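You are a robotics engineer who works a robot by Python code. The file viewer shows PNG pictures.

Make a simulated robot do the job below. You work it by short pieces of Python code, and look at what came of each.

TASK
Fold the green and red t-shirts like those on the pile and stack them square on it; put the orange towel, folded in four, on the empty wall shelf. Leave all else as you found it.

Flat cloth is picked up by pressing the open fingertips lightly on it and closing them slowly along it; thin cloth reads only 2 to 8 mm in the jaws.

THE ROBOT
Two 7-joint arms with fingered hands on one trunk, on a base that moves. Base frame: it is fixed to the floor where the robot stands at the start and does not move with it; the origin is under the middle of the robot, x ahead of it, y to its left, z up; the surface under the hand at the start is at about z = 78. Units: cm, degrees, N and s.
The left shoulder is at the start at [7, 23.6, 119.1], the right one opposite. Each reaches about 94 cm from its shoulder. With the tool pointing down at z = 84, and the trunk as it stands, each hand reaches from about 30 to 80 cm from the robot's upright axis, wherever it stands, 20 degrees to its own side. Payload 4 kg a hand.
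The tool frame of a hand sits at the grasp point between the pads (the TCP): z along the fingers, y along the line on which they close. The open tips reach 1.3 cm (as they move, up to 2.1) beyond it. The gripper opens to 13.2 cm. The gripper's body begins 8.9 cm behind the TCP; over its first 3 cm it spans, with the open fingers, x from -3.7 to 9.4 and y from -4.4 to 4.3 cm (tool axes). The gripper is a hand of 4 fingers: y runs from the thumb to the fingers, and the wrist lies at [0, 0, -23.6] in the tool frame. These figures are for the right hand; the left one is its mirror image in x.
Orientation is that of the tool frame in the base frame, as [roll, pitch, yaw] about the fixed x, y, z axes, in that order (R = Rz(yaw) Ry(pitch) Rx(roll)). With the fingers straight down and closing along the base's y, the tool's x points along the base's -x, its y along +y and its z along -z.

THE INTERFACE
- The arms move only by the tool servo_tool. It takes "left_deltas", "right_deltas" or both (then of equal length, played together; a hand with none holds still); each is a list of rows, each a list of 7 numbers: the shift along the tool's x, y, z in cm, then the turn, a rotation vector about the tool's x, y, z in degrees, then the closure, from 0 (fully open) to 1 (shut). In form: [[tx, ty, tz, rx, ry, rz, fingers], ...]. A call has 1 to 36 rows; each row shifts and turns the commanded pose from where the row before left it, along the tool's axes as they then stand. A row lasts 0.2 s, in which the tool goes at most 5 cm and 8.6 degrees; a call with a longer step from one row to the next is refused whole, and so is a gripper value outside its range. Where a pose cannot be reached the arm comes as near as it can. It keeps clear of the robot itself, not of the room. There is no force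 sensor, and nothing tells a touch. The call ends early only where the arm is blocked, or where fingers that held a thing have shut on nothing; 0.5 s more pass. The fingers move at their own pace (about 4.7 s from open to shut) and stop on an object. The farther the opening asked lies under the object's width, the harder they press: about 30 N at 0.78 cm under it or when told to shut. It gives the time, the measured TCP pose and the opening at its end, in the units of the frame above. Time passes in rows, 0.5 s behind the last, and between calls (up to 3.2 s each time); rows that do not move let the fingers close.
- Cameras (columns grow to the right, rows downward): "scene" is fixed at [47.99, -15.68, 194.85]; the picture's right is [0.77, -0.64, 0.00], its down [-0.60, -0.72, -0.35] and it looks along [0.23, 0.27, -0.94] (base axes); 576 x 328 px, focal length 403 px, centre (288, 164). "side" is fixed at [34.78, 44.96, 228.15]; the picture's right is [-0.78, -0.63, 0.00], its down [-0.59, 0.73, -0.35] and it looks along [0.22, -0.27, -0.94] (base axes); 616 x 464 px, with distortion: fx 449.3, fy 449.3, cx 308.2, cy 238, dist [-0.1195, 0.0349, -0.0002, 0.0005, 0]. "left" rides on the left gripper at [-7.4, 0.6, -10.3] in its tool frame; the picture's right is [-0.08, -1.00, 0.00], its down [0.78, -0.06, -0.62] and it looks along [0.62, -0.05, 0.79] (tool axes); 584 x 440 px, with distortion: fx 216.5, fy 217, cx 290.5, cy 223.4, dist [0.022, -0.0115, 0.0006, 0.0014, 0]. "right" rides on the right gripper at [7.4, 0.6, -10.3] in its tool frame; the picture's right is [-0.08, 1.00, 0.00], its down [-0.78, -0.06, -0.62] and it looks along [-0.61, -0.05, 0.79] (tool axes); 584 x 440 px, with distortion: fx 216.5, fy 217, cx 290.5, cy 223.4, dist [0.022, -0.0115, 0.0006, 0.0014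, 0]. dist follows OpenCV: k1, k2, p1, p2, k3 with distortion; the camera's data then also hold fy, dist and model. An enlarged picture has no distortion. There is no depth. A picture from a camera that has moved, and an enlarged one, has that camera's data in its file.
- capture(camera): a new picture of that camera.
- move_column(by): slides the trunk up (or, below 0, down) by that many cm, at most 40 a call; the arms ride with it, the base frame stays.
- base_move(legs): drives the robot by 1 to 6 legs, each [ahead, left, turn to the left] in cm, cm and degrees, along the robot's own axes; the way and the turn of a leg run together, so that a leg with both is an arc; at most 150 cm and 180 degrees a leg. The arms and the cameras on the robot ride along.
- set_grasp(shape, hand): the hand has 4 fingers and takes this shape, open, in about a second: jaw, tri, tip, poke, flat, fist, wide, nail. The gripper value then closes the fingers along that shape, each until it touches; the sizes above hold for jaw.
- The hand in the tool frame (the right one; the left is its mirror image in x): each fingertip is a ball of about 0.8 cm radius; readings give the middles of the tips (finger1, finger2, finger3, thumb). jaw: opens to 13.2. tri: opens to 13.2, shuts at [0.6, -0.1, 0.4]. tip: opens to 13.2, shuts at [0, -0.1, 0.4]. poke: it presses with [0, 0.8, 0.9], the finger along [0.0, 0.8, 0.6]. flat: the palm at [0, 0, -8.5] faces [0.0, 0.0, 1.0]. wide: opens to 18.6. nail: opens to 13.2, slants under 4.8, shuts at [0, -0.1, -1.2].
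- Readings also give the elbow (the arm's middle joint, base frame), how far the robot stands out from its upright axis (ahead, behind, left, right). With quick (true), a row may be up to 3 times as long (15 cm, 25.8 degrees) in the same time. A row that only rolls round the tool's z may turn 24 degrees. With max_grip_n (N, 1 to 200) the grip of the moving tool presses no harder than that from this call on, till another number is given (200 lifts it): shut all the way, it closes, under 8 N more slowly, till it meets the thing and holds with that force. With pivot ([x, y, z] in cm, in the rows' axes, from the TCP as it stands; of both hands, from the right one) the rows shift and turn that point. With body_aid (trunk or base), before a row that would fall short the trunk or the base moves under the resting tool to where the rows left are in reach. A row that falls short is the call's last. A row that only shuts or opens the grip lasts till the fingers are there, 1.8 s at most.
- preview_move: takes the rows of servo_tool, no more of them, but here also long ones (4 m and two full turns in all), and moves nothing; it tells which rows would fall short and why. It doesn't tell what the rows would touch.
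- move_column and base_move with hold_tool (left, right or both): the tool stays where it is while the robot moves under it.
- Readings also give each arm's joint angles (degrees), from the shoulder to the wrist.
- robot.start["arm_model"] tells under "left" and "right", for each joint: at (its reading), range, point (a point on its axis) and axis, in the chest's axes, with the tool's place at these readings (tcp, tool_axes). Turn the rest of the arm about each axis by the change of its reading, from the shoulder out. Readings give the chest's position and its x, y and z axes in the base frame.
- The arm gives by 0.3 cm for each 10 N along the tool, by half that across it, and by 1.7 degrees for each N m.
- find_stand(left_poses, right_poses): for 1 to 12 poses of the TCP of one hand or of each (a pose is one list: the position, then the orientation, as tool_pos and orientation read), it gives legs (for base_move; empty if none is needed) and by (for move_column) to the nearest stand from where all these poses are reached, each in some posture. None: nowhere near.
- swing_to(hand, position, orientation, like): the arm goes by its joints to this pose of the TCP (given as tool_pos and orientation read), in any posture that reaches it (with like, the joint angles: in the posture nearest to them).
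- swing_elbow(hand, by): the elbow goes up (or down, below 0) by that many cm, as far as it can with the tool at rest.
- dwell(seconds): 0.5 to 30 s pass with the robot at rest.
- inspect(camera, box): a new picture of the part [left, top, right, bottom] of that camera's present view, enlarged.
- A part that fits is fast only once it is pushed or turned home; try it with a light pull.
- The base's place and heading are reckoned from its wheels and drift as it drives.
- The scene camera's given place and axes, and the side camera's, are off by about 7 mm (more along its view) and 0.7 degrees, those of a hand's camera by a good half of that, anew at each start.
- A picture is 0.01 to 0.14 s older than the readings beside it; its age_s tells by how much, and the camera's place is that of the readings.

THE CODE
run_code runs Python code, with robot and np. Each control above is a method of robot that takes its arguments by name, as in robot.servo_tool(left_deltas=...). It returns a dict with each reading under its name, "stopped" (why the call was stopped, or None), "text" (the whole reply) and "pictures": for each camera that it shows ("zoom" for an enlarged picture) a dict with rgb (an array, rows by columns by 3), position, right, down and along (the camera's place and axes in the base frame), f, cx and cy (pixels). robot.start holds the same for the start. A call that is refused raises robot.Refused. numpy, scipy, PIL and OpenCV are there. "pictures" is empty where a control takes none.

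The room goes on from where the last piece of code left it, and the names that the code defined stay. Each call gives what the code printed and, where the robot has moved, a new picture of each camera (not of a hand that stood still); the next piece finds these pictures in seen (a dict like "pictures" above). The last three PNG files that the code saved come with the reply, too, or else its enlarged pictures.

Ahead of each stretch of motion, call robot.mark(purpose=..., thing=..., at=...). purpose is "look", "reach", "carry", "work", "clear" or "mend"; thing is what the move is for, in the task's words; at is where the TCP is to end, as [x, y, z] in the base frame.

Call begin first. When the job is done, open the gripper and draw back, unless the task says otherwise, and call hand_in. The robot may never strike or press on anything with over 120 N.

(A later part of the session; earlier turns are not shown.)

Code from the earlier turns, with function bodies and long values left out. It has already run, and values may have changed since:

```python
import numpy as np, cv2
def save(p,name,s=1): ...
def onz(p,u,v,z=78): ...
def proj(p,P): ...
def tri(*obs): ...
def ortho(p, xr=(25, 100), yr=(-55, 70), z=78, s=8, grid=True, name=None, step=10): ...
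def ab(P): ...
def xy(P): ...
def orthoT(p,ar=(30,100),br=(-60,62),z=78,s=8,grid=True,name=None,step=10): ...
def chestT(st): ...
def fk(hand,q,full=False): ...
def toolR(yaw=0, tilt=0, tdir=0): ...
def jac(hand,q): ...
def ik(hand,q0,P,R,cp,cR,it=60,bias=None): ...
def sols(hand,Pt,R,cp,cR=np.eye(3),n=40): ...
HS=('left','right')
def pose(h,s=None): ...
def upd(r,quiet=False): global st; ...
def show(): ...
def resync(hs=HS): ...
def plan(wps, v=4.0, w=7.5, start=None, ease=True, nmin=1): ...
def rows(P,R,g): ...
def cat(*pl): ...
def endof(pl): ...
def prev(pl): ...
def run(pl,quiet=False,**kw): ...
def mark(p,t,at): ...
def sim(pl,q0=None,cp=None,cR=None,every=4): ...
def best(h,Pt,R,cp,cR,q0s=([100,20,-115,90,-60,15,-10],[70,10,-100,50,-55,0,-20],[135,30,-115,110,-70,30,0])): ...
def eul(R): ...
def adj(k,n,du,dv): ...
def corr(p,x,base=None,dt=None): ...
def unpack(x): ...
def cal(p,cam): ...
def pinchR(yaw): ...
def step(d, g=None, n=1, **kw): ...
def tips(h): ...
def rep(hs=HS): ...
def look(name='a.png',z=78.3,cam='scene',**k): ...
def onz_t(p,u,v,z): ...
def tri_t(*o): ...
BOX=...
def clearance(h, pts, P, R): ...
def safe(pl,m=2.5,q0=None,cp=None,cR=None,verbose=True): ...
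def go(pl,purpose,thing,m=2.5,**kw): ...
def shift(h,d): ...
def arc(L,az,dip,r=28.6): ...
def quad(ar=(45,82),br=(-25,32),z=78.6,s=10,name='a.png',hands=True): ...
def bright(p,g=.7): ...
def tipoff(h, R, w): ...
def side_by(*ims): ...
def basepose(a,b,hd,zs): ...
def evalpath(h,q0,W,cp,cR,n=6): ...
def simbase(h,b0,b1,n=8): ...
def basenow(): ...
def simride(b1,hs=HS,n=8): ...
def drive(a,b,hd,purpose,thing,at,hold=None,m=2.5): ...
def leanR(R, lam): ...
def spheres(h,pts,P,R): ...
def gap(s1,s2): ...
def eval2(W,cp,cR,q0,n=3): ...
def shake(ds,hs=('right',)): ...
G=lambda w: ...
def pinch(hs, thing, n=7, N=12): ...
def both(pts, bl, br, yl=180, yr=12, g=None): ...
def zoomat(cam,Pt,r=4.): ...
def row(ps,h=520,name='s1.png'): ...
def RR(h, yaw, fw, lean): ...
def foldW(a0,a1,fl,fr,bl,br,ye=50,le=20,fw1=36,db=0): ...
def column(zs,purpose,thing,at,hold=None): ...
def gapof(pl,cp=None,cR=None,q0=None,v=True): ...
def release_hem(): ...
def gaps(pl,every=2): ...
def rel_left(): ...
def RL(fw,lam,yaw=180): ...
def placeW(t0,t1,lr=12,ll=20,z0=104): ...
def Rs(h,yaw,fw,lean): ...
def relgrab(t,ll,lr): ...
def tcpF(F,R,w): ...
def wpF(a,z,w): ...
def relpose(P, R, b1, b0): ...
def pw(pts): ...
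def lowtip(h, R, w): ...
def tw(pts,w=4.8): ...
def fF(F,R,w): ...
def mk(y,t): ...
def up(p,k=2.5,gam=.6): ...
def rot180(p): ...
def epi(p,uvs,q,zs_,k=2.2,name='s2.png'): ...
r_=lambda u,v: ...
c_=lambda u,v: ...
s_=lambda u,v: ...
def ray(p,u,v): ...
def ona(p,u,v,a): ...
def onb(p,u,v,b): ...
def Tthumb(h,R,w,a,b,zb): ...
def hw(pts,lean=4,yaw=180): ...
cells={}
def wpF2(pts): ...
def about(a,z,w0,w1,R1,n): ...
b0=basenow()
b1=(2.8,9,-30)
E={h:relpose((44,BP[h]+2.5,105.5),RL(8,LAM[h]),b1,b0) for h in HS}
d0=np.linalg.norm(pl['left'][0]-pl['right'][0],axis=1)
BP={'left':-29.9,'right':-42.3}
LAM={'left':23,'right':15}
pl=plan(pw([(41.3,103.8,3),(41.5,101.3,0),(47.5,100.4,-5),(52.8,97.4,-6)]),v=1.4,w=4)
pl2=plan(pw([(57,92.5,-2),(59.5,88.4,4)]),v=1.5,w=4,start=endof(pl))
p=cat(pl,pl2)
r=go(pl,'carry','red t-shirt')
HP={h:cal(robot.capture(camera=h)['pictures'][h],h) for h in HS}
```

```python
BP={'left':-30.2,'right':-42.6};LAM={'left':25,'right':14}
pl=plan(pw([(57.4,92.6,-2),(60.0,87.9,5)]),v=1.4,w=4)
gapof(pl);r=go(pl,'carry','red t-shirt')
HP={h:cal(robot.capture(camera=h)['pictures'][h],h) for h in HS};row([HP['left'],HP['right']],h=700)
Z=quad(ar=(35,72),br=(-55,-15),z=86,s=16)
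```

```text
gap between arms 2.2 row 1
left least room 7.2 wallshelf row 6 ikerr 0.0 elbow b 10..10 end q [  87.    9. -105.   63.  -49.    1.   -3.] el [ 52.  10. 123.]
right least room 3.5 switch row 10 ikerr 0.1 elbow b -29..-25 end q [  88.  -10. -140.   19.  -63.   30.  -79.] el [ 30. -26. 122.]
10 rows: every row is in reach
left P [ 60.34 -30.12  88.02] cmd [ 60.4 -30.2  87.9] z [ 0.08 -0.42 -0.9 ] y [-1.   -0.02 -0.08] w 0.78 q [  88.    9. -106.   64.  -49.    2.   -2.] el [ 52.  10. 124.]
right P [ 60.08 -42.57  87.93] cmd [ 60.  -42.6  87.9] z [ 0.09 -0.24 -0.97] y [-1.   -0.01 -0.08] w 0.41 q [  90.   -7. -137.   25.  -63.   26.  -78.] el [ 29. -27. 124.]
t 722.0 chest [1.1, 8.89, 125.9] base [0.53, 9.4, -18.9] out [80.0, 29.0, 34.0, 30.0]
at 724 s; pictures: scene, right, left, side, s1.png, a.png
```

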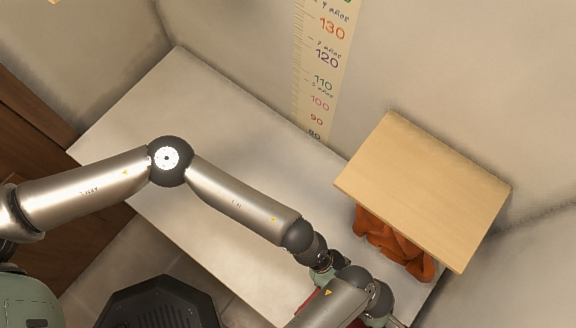

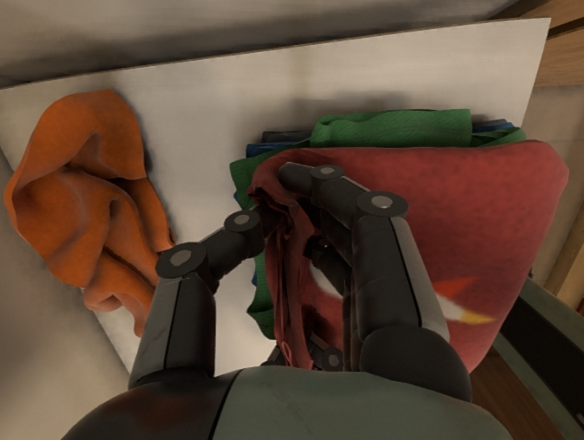

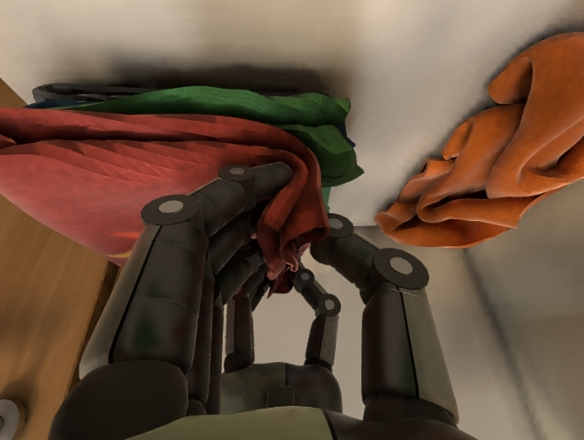

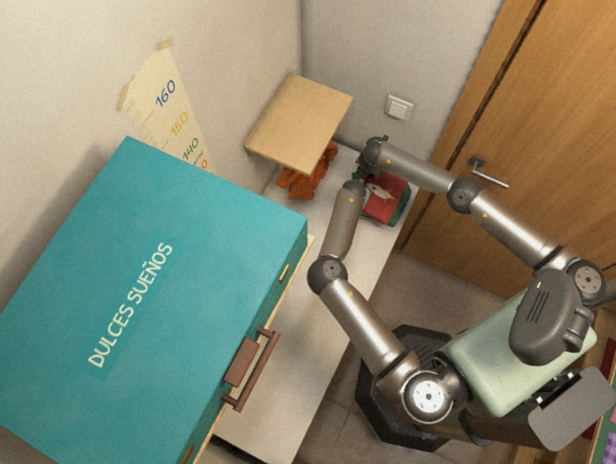

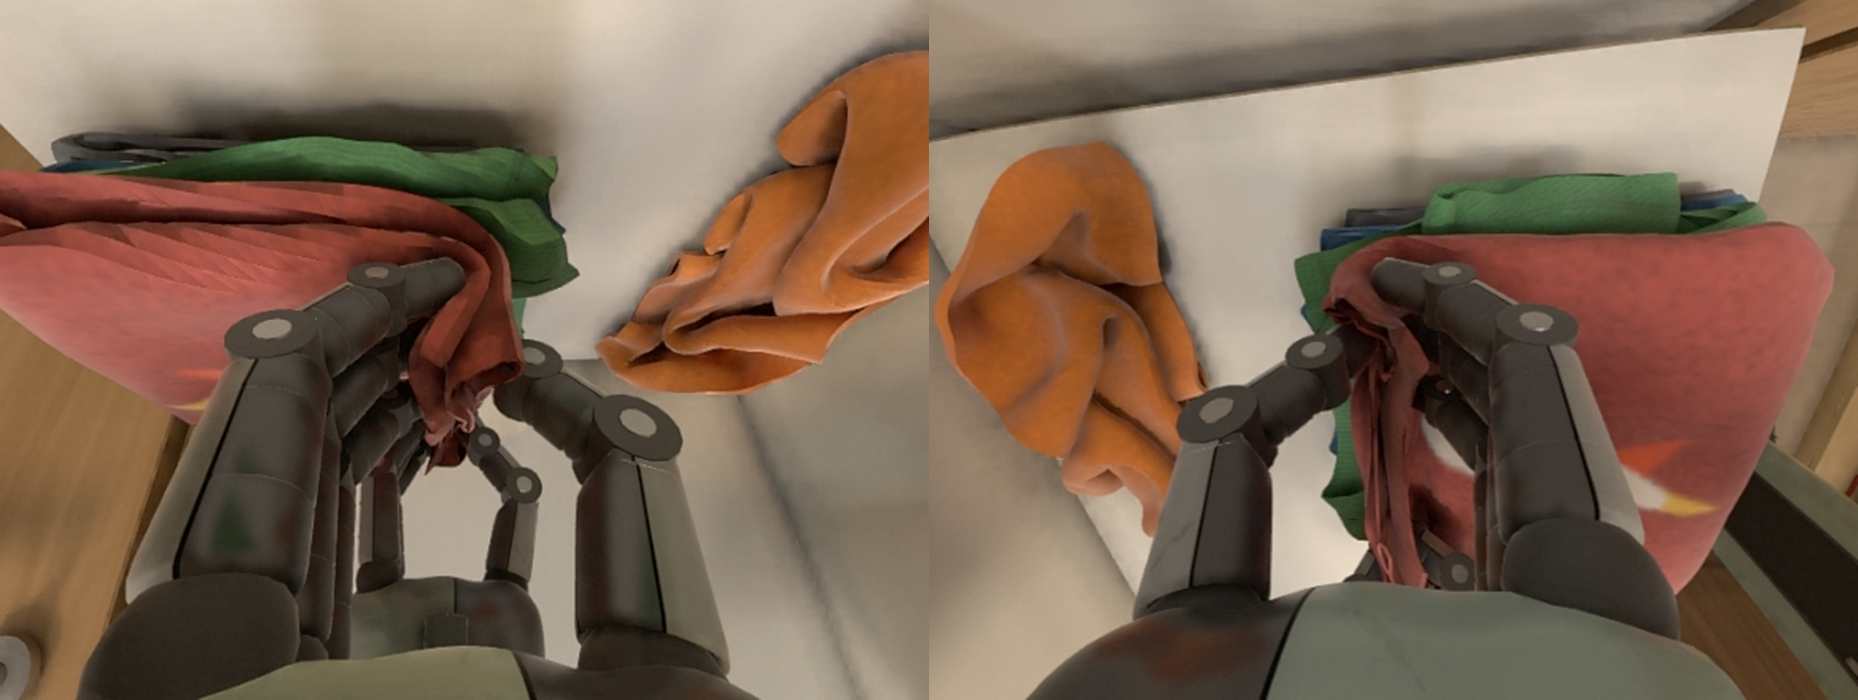

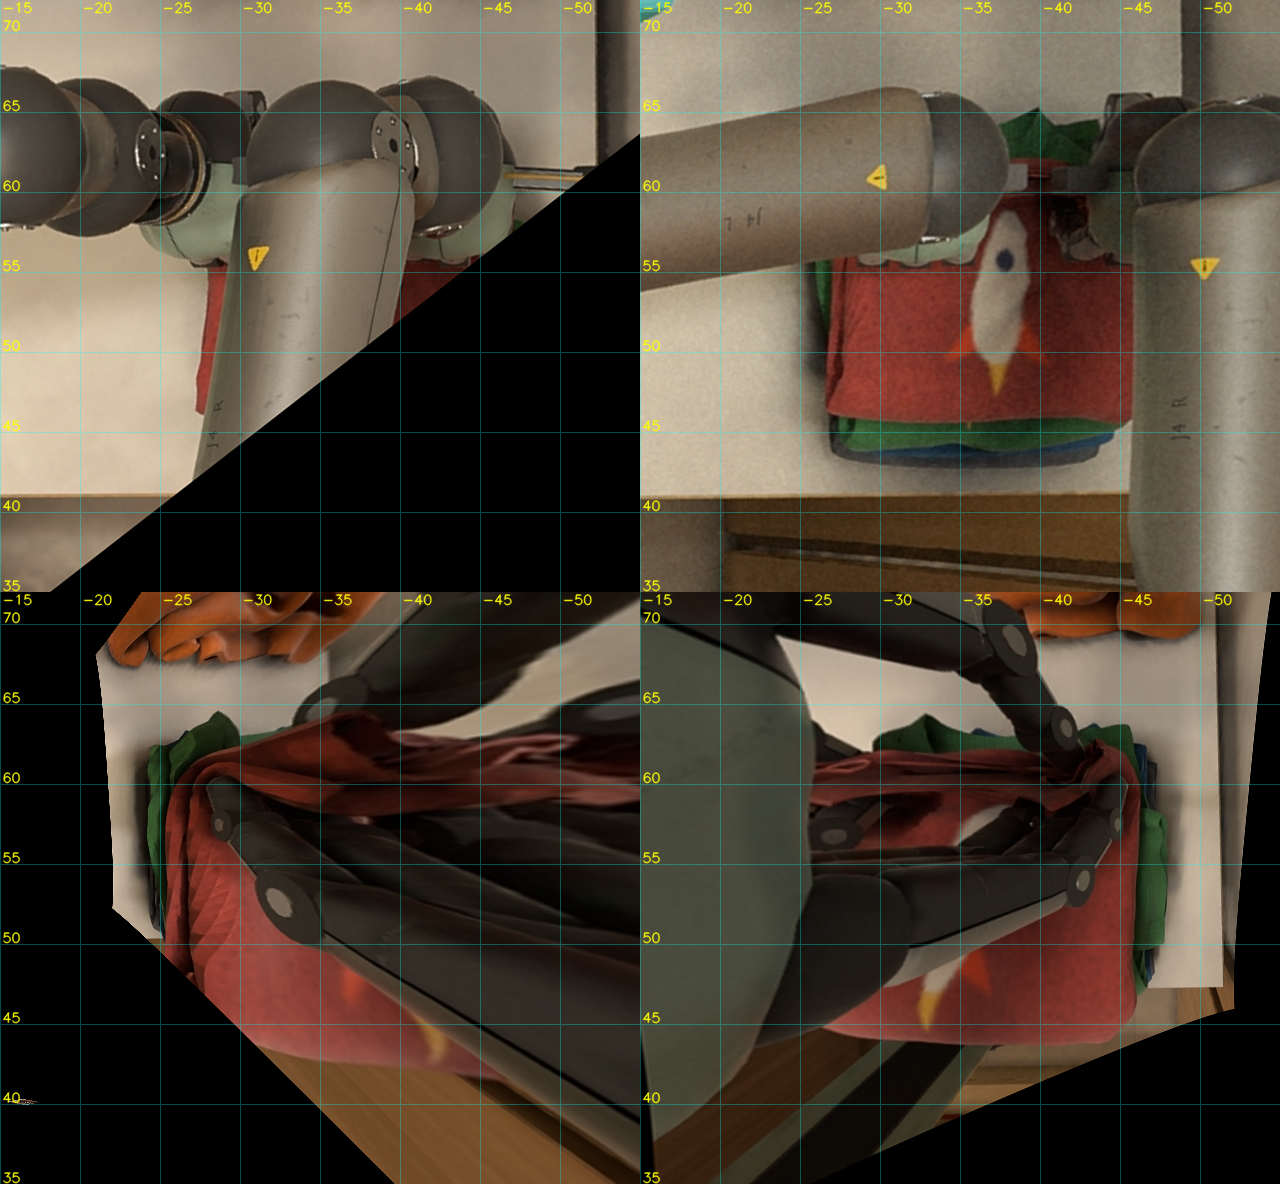

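```python
BP={'left':-30.7,'right':-43.1};LAM={'left':24,'right':15}
p0=plan(pw([(56,93.6,-2),(50,100.4,-4),(44,103.7,0),(41.7,103.4,1)]),v=2.6,w=5)
BP={'left':-31.0,'right':-43.4};LAM={'left':24.5,'right':16}
p1=plan(pw([(41.5,101.3,0),(47.5,100.3,-5),(52.6,97.0,-6),(56,92.2,-2),(57.8,87.8,4)]),v=1.5,w=4,start=endof(p0))
p=cat(p0,p1);gapof(p)
r=go(p,'mend','red t-shirt')
HP={h:cal(robot.capture(camera=h)['pictures'][h],h) for h in HS};row([HP['left'],HP['right']],h=700)
Z=quad(ar=(35,72),br=(-55,-15),z=86,s=16)
```

```text
gap between arms 3.0 row 25
left least room 7.9 wallshelf row 1 ikerr 0.0 elbow b 9..10 end q [  88.    7. -106.   64.  -50.    1.   -1.] el [ 51.   9. 124.]
right least room 3.1 switch row 29 ikerr 0.0 elbow b -43..-27 end q [  92.   -2. -128.   35.  -66.   15.  -78.] el [ 28. -30. 125.]
29 rows: every row is in reach
left P [ 58.13 -30.91  87.9 ] cmd [ 58.2 -31.   87.8] z [ 0.06 -0.41 -0.91] y [-1.   -0.01 -0.06] w 0.78 q [  88.    8. -106.   65.  -50.    1.    0.] el [ 51.   9. 124.]
right P [ 57.7  -43.35  87.86] cmd [ 57.8 -43.4  87.8] z [ 0.07 -0.28 -0.96] y [-1.   -0.01 -0.07] w 0.37 q [  93.    0. -129.   40.  -65.   14.  -75.] el [ 28. -31. 126.]
t 733.4 chest [1.12, 8.93, 125.91] base [0.53, 9.4, -18.9] out [79.0, 29.0, 33.0, 31.0]
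at 735 s; pictures: scene, right, left, side, s1.png, a.png
```

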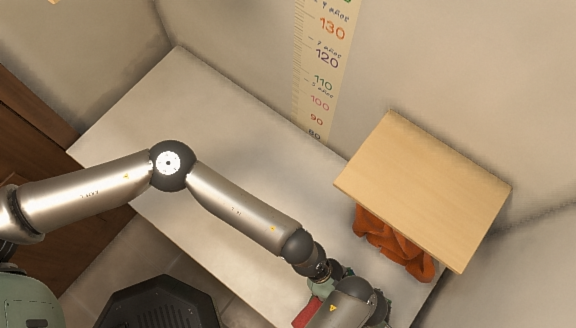

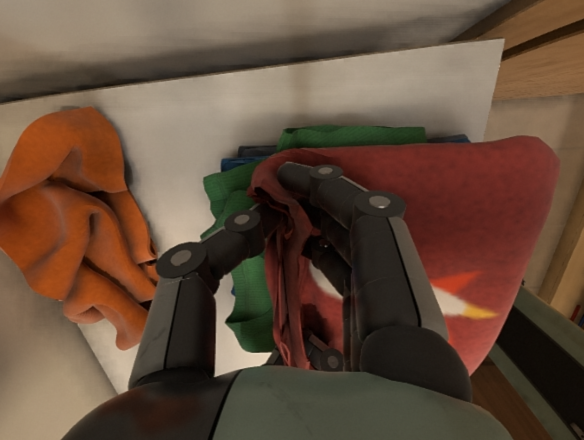

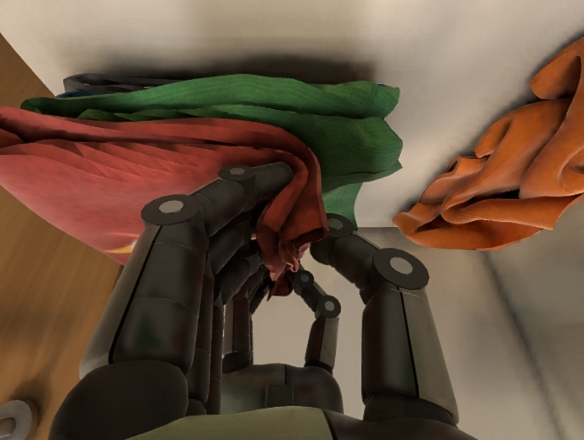

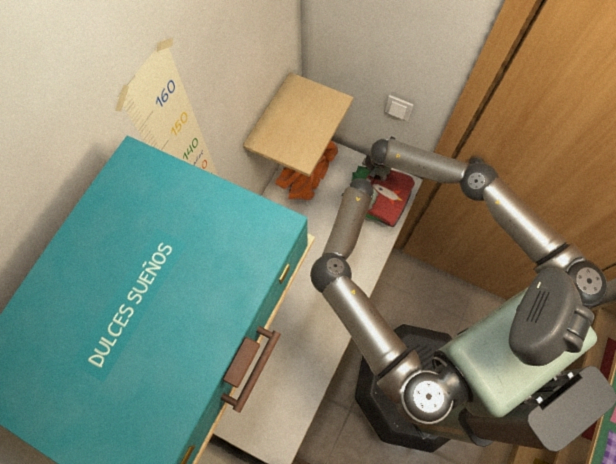

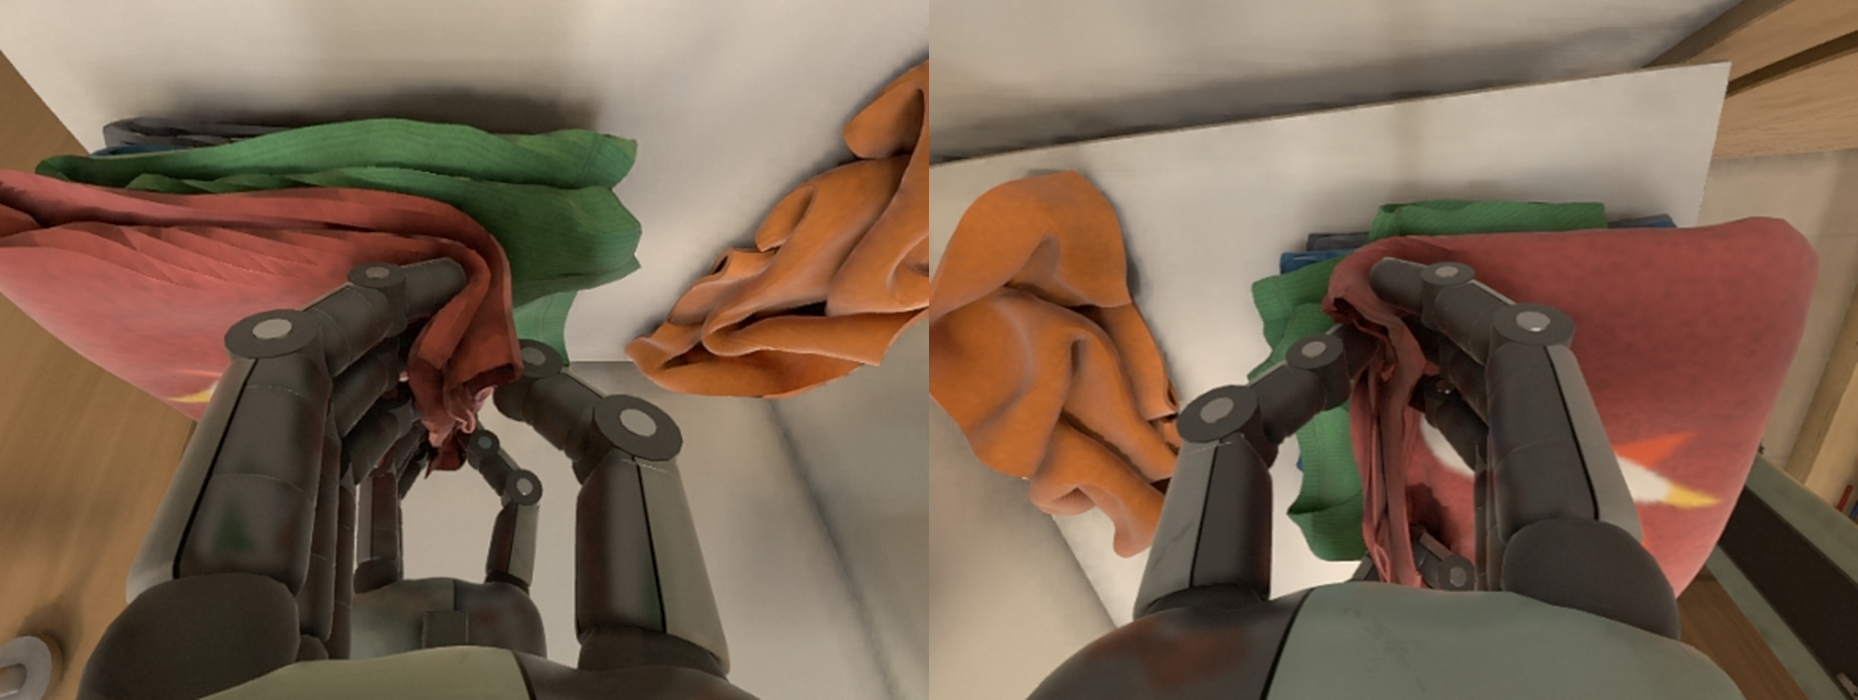

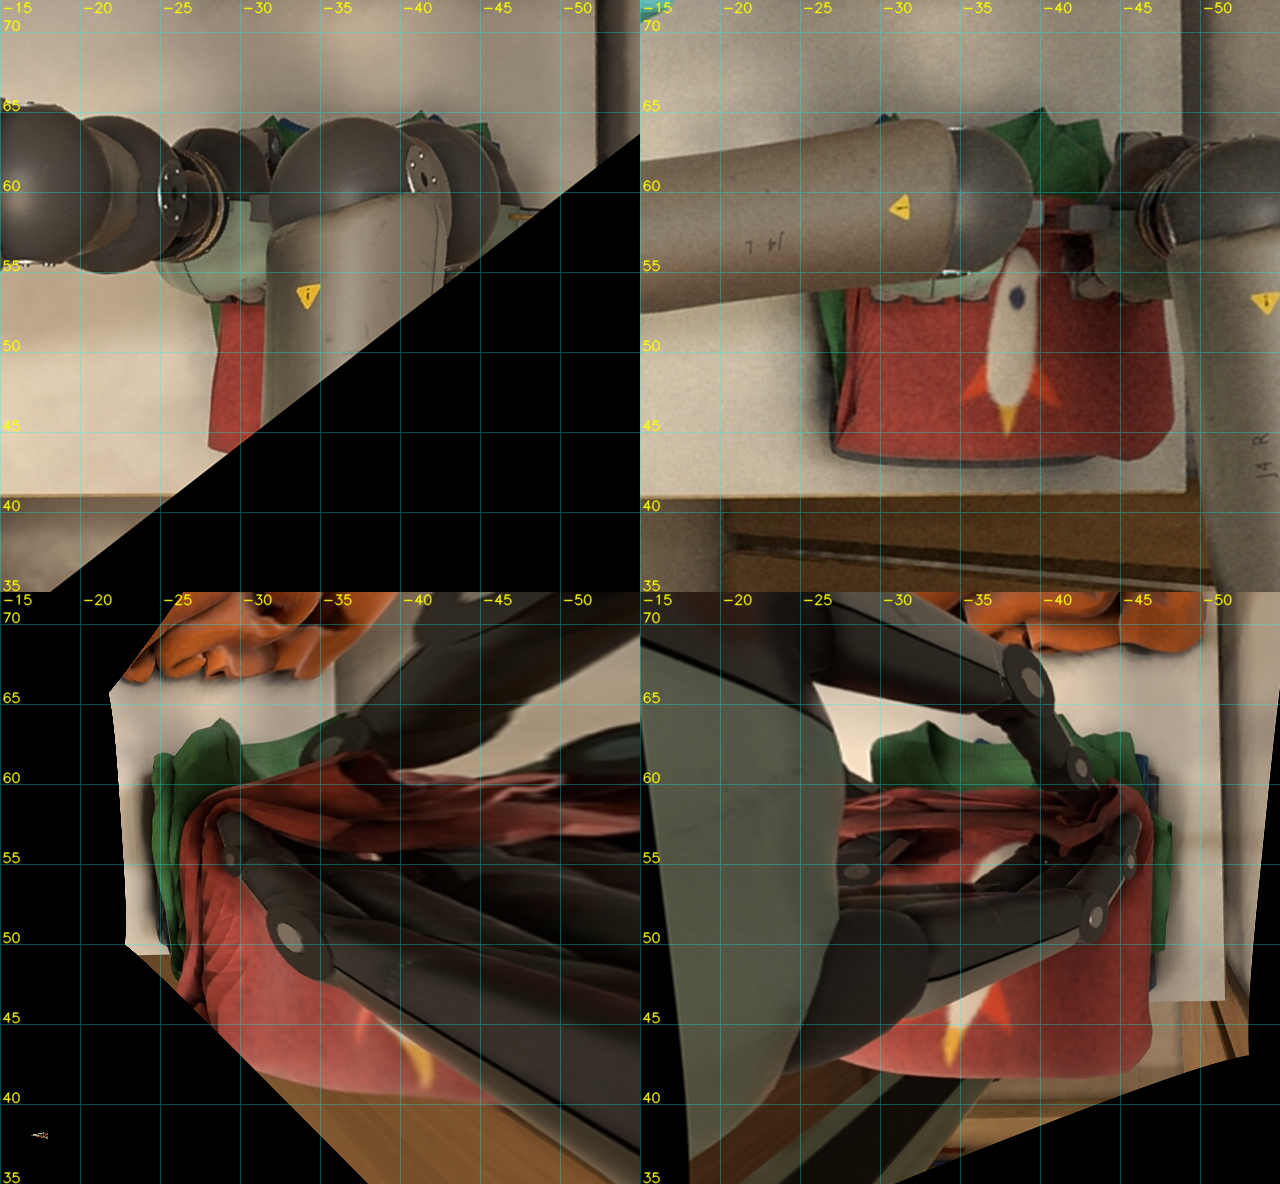

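```python
F0={h:tips(h)[1] for h in HS};print(F0)
LM={'left':18,'right':10}
wp={h:[] for h in HS}
for h in HS:
    for t,lam,w,dz in ((10,(LAM[h]*2+LM[h])/3,2.4,0.1),(18,(LAM[h]+2*LM[h])/3,4.4,.3),(25,LM[h],6.2,.6)):
        R=RL(t,lam);wp[h].append((tcpF(F0[h]+[0,0,dz],R,w),R,G(w)))
pl=plan(wp,nmin=11,ease=False);gapof(pl);r=go(pl,'clear','red t-shirt')
HP={h:cal(robot.capture(camera=h)['pictures'][h],h) for h in HS};row([HP['left'],HP['right']],h=700);print(tips('left').round(1),tips('right').round(1))
Z=quad(ar=(35,72),br=(-55,-15),z=86.5,s=16,hands=False)
```

```text
{'left': array([ 56.91, -31.2 ,  87.26]), 'right': array([ 56.45, -43.53,  87.19])}
gap between arms 4.5 row 1
left least room 10.1 wallshelf row 1 ikerr 0.0 elbow b 5..9 end q [  92.    0. -111.   68.  -57.  -18.    8.] el [ 49.   5. 126.]
right least room 1.8 switch row 11 ikerr 0.0 elbow b -41..-32 end q [  96.   21. -120.   68.  -46.   -3.  -69.] el [ 20. -41. 128.]
11 rows: every row is in reach
NOT RUN
[[ 57.4 -29.   86.7]
 [ 56.9 -31.2  87.3]
 [ 57.3 -33.2  88.5]
 [ 59.2 -31.   87.8]] [[ 57.1 -45.7  88. ]
 [ 56.4 -43.5  87.2]
 [ 57.2 -41.3  86.8]
 [ 58.8 -43.4  87.7]]
at 737 s; pictures: scene, side, s1.png, a.png
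```

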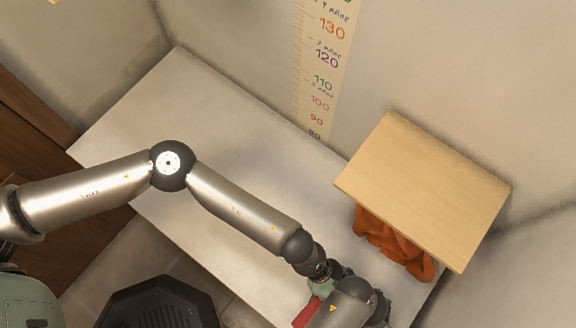

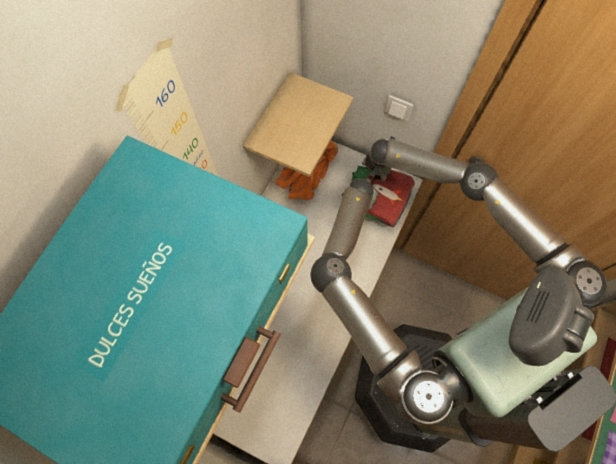

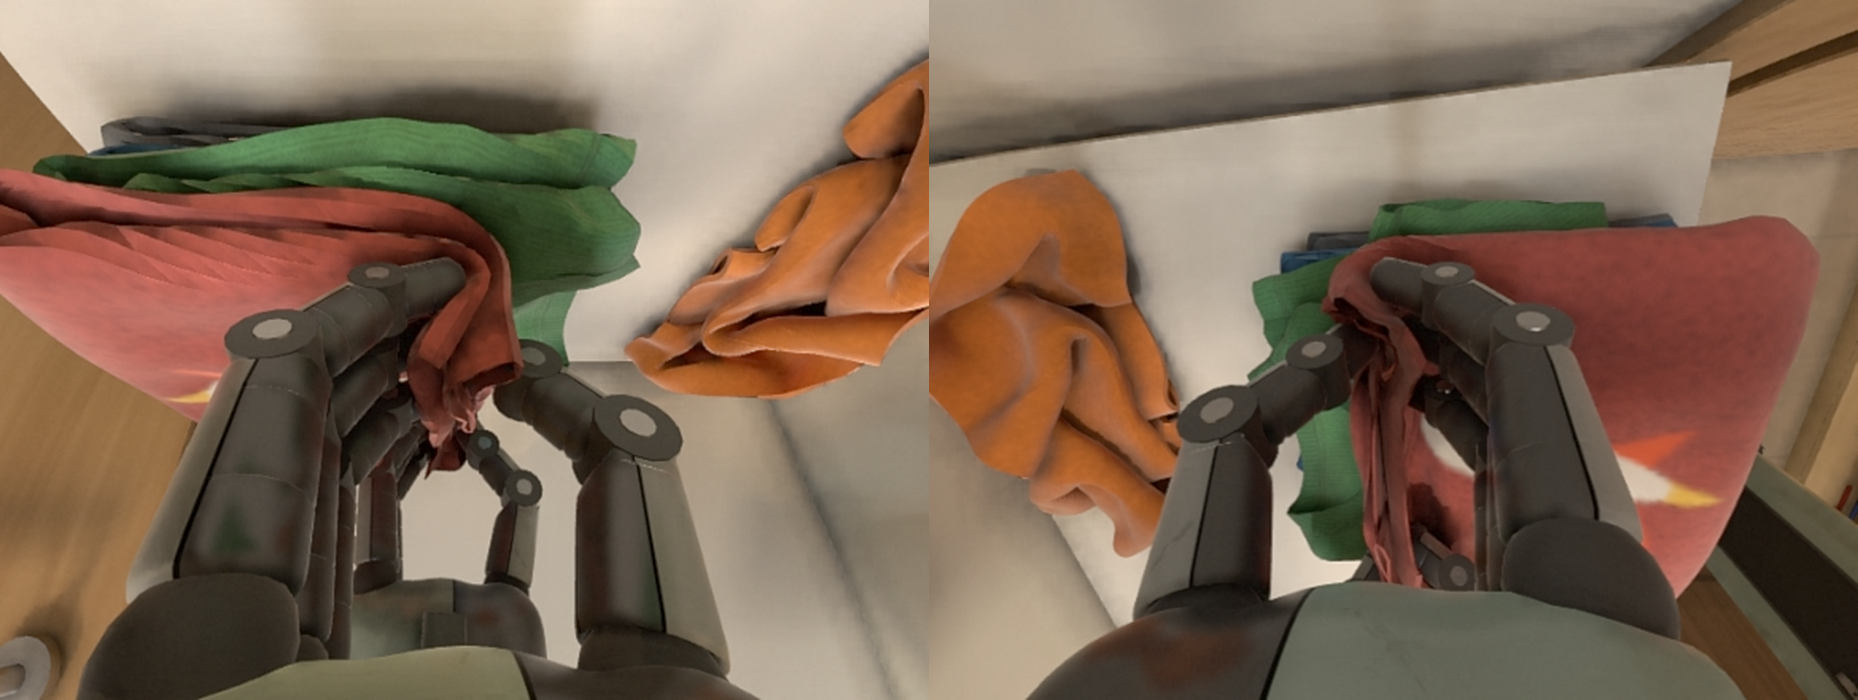

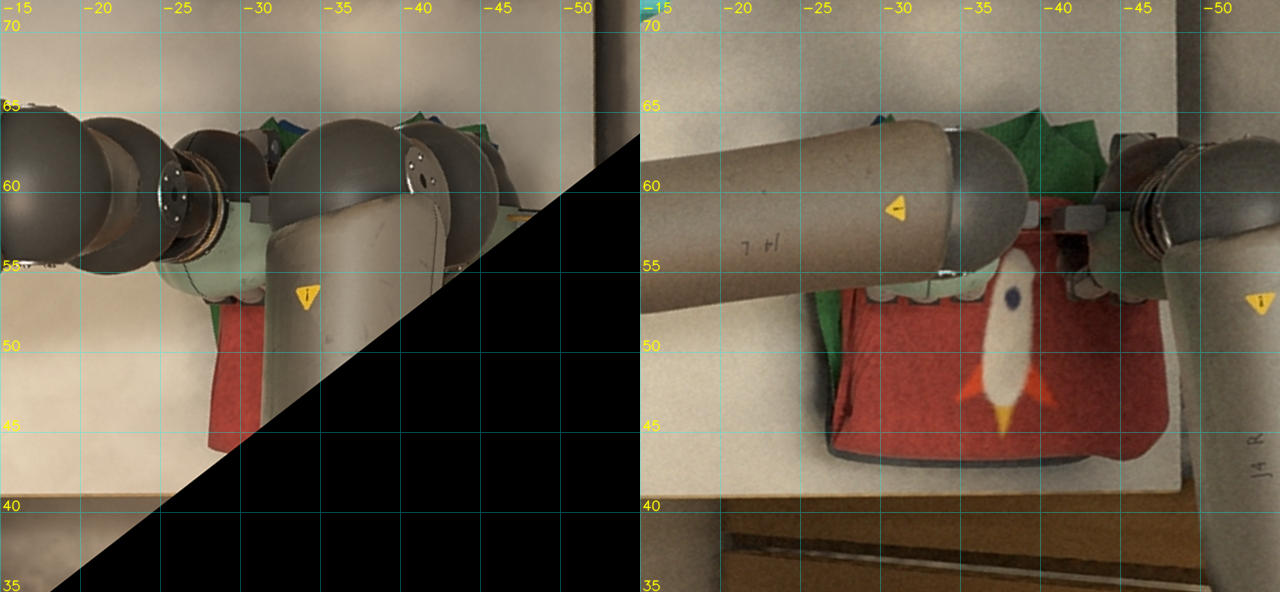

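```python
LM={'left':23,'right':16}
wp={h:[] for h in HS}
for h in HS:
    for t,lam,w,dz in ((10,(LAM[h]*2+LM[h])/3,2.4,0.1),(18,(LAM[h]+2*LM[h])/3,4.4,.3),(25,LM[h],6.2,.6)):
        R=RL(t,lam);wp[h].append((tcpF(F0[h]+[0,0,dz],R,w),R,G(w)))
pl=plan(wp,nmin=11,ease=False);gapof(pl);r=go(pl,'clear','red t-shirt')
HP={h:cal(robot.capture(camera=h)['pictures'][h],h) for h in HS};row([HP['left'],HP['right']],h=700);print(tips('left').round(1),tips('right').round(1))
Z=quad(ar=(35,72),br=(-55,-15),z=86.5,s=16,hands=False)
```

```text
gap between arms 4.4 row 11
left least room 10.1 wallshelf row 1 ikerr 0.0 elbow b 8..9 end q [  92.    5. -111.   74.  -52.  -22.    8.] el [ 51.   8. 126.]
right least room 3.1 switch row 1 ikerr 0.0 elbow b -40..-32 end q [  97.   19. -122.   70.  -48.   -9.  -66.] el [ 21. -40. 128.]
11 rows: every row is in reach
left P [ 60.11 -30.61  89.98] cmd [ 60.22 -30.68  89.87] z [ 0.41 -0.38 -0.83] y [-0.91 -0.08 -0.41] w 6.12 q [  92.    5. -110.   75.  -53.  -22.    8.] el [ 51.   8. 126.]
right P [ 59.67 -43.04  89.88] cmd [ 59.76 -43.16  89.85] z [ 0.42 -0.27 -0.87] y [-0.91 -0.06 -0.42] w 6.14 q [  98.   19. -122.   72.  -48.  -10.  -66.] el [ 21. -40. 129.]
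t 740.3 chest [1.08, 8.84, 125.9] base [0.53, 9.4, -18.9] out [80.0, 29.0, 31.0, 41.0]
[[ 57.  -29.   87.1]
 [ 56.7 -31.2  88. ]
 [ 56.6 -33.3  88.7]
 [ 63.9 -30.4  91.3]] [[ 56.3 -45.6  88.4]
 [ 56.3 -43.4  87.8]
 [ 56.6 -41.2  87.2]
 [ 63.5 -42.9  91.3]]
at 740 s; pictures: scene, right, left, side, s1.png, a.png
```

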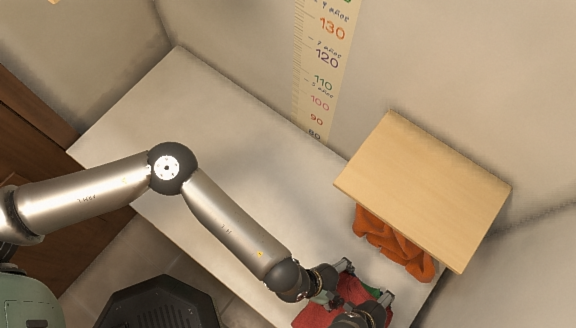

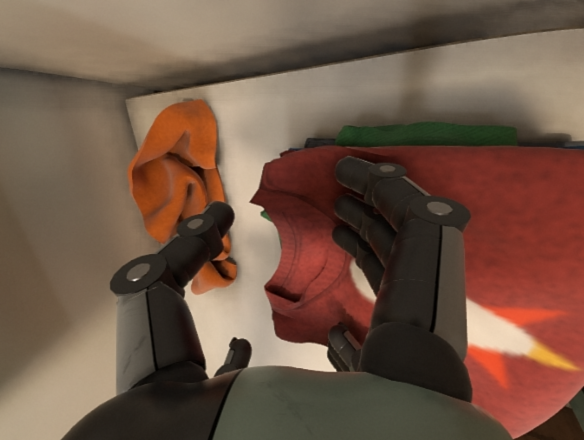

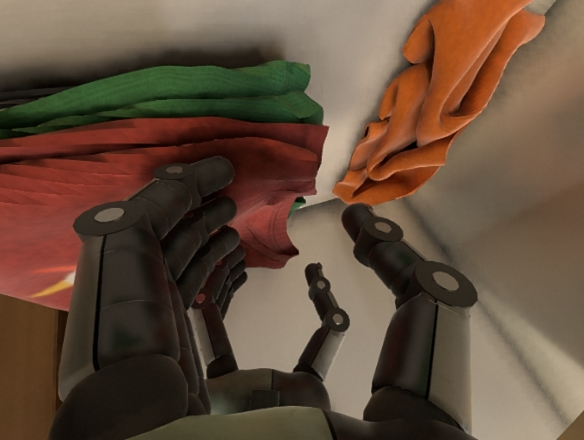

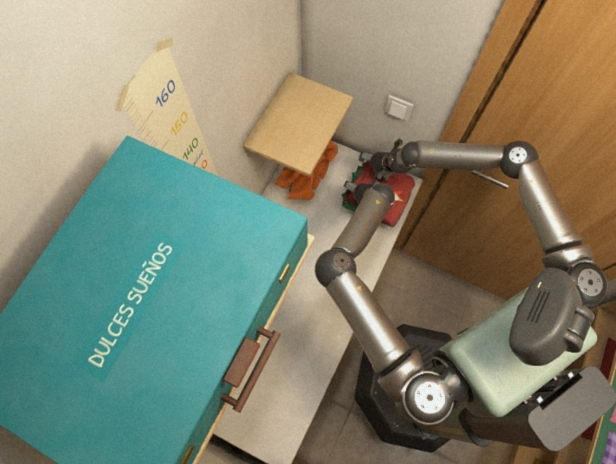

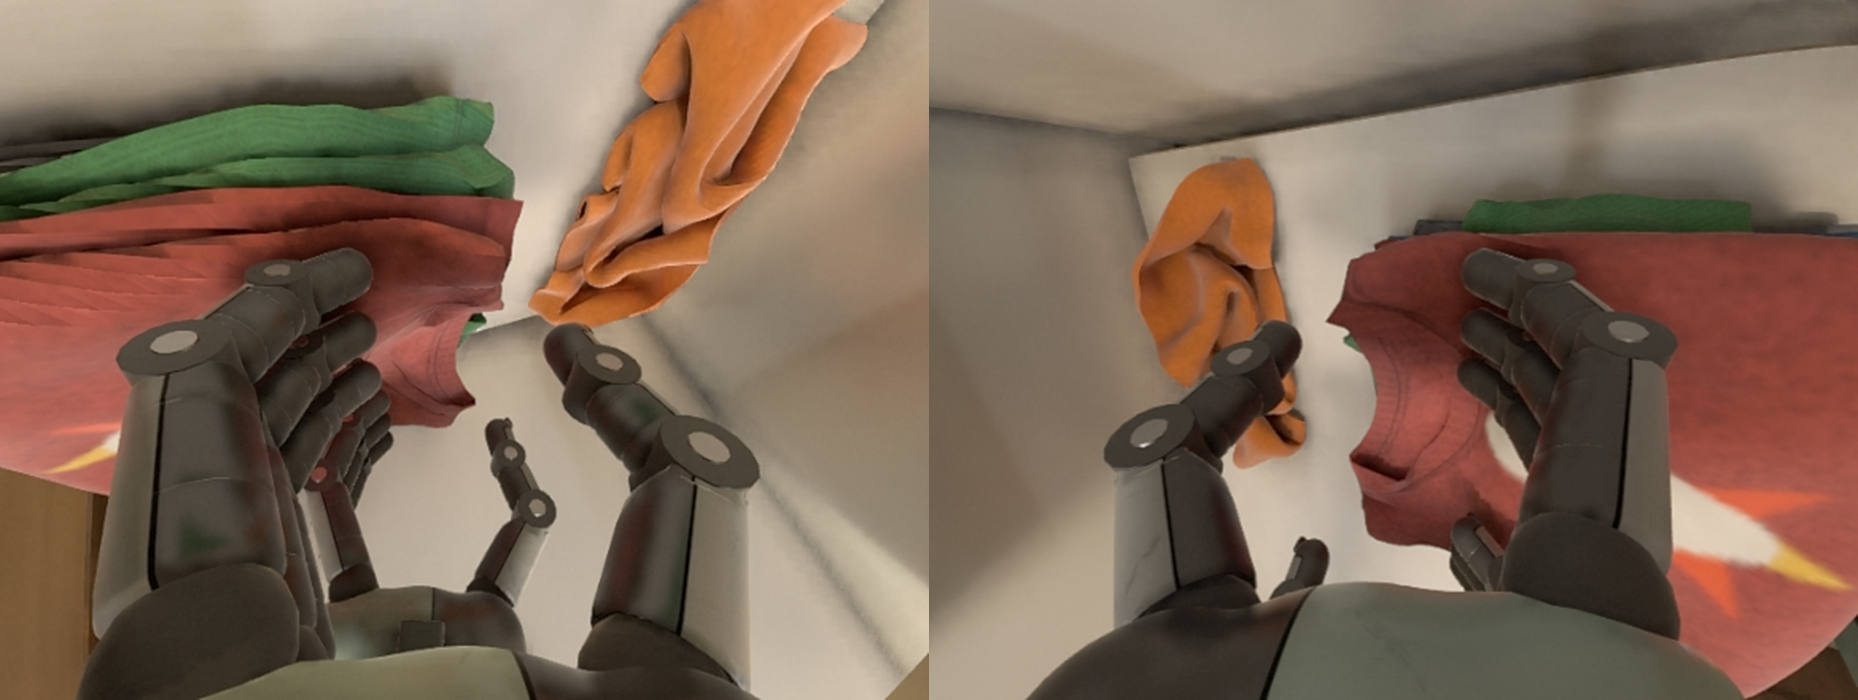

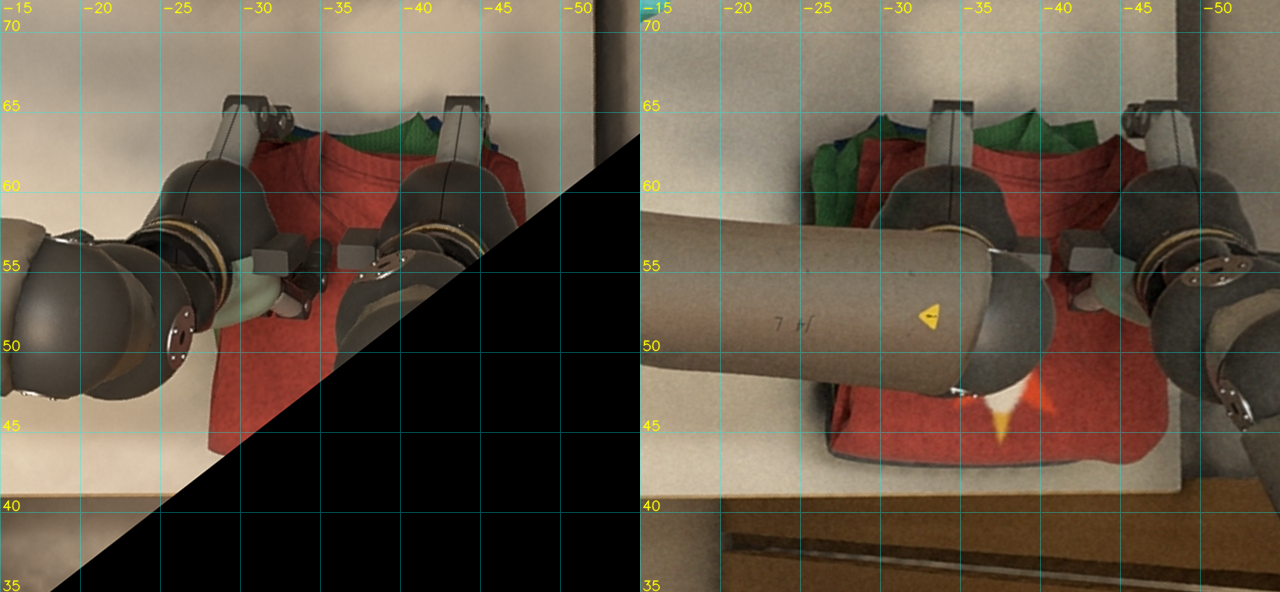

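```python
zl=zoomat('left',(82,-36,80),16);zr=zoomat('right',(82,-38,80),16);row([zl,zr],h=700,name='s1.png')
zs=[zoomat('scene',(80,-37,80),14),zoomat('side',(80,-35,80),14)];row(zs,h=600,name='s2.png')
save(np.hstack([orthoT(p,(66,96),(-56,-18),z=80,s=22,step=5) for p in (zl,zr)]),'a.png')
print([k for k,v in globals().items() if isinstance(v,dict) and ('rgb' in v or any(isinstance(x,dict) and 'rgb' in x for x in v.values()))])
```

```text
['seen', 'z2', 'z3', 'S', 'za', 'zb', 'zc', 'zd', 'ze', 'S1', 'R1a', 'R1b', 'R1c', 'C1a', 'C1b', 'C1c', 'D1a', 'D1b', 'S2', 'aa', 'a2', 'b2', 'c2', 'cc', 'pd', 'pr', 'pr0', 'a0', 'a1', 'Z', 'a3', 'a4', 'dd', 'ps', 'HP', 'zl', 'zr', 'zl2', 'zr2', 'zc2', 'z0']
at 740 s; pictures: s1.png, s2.png, a.png
```

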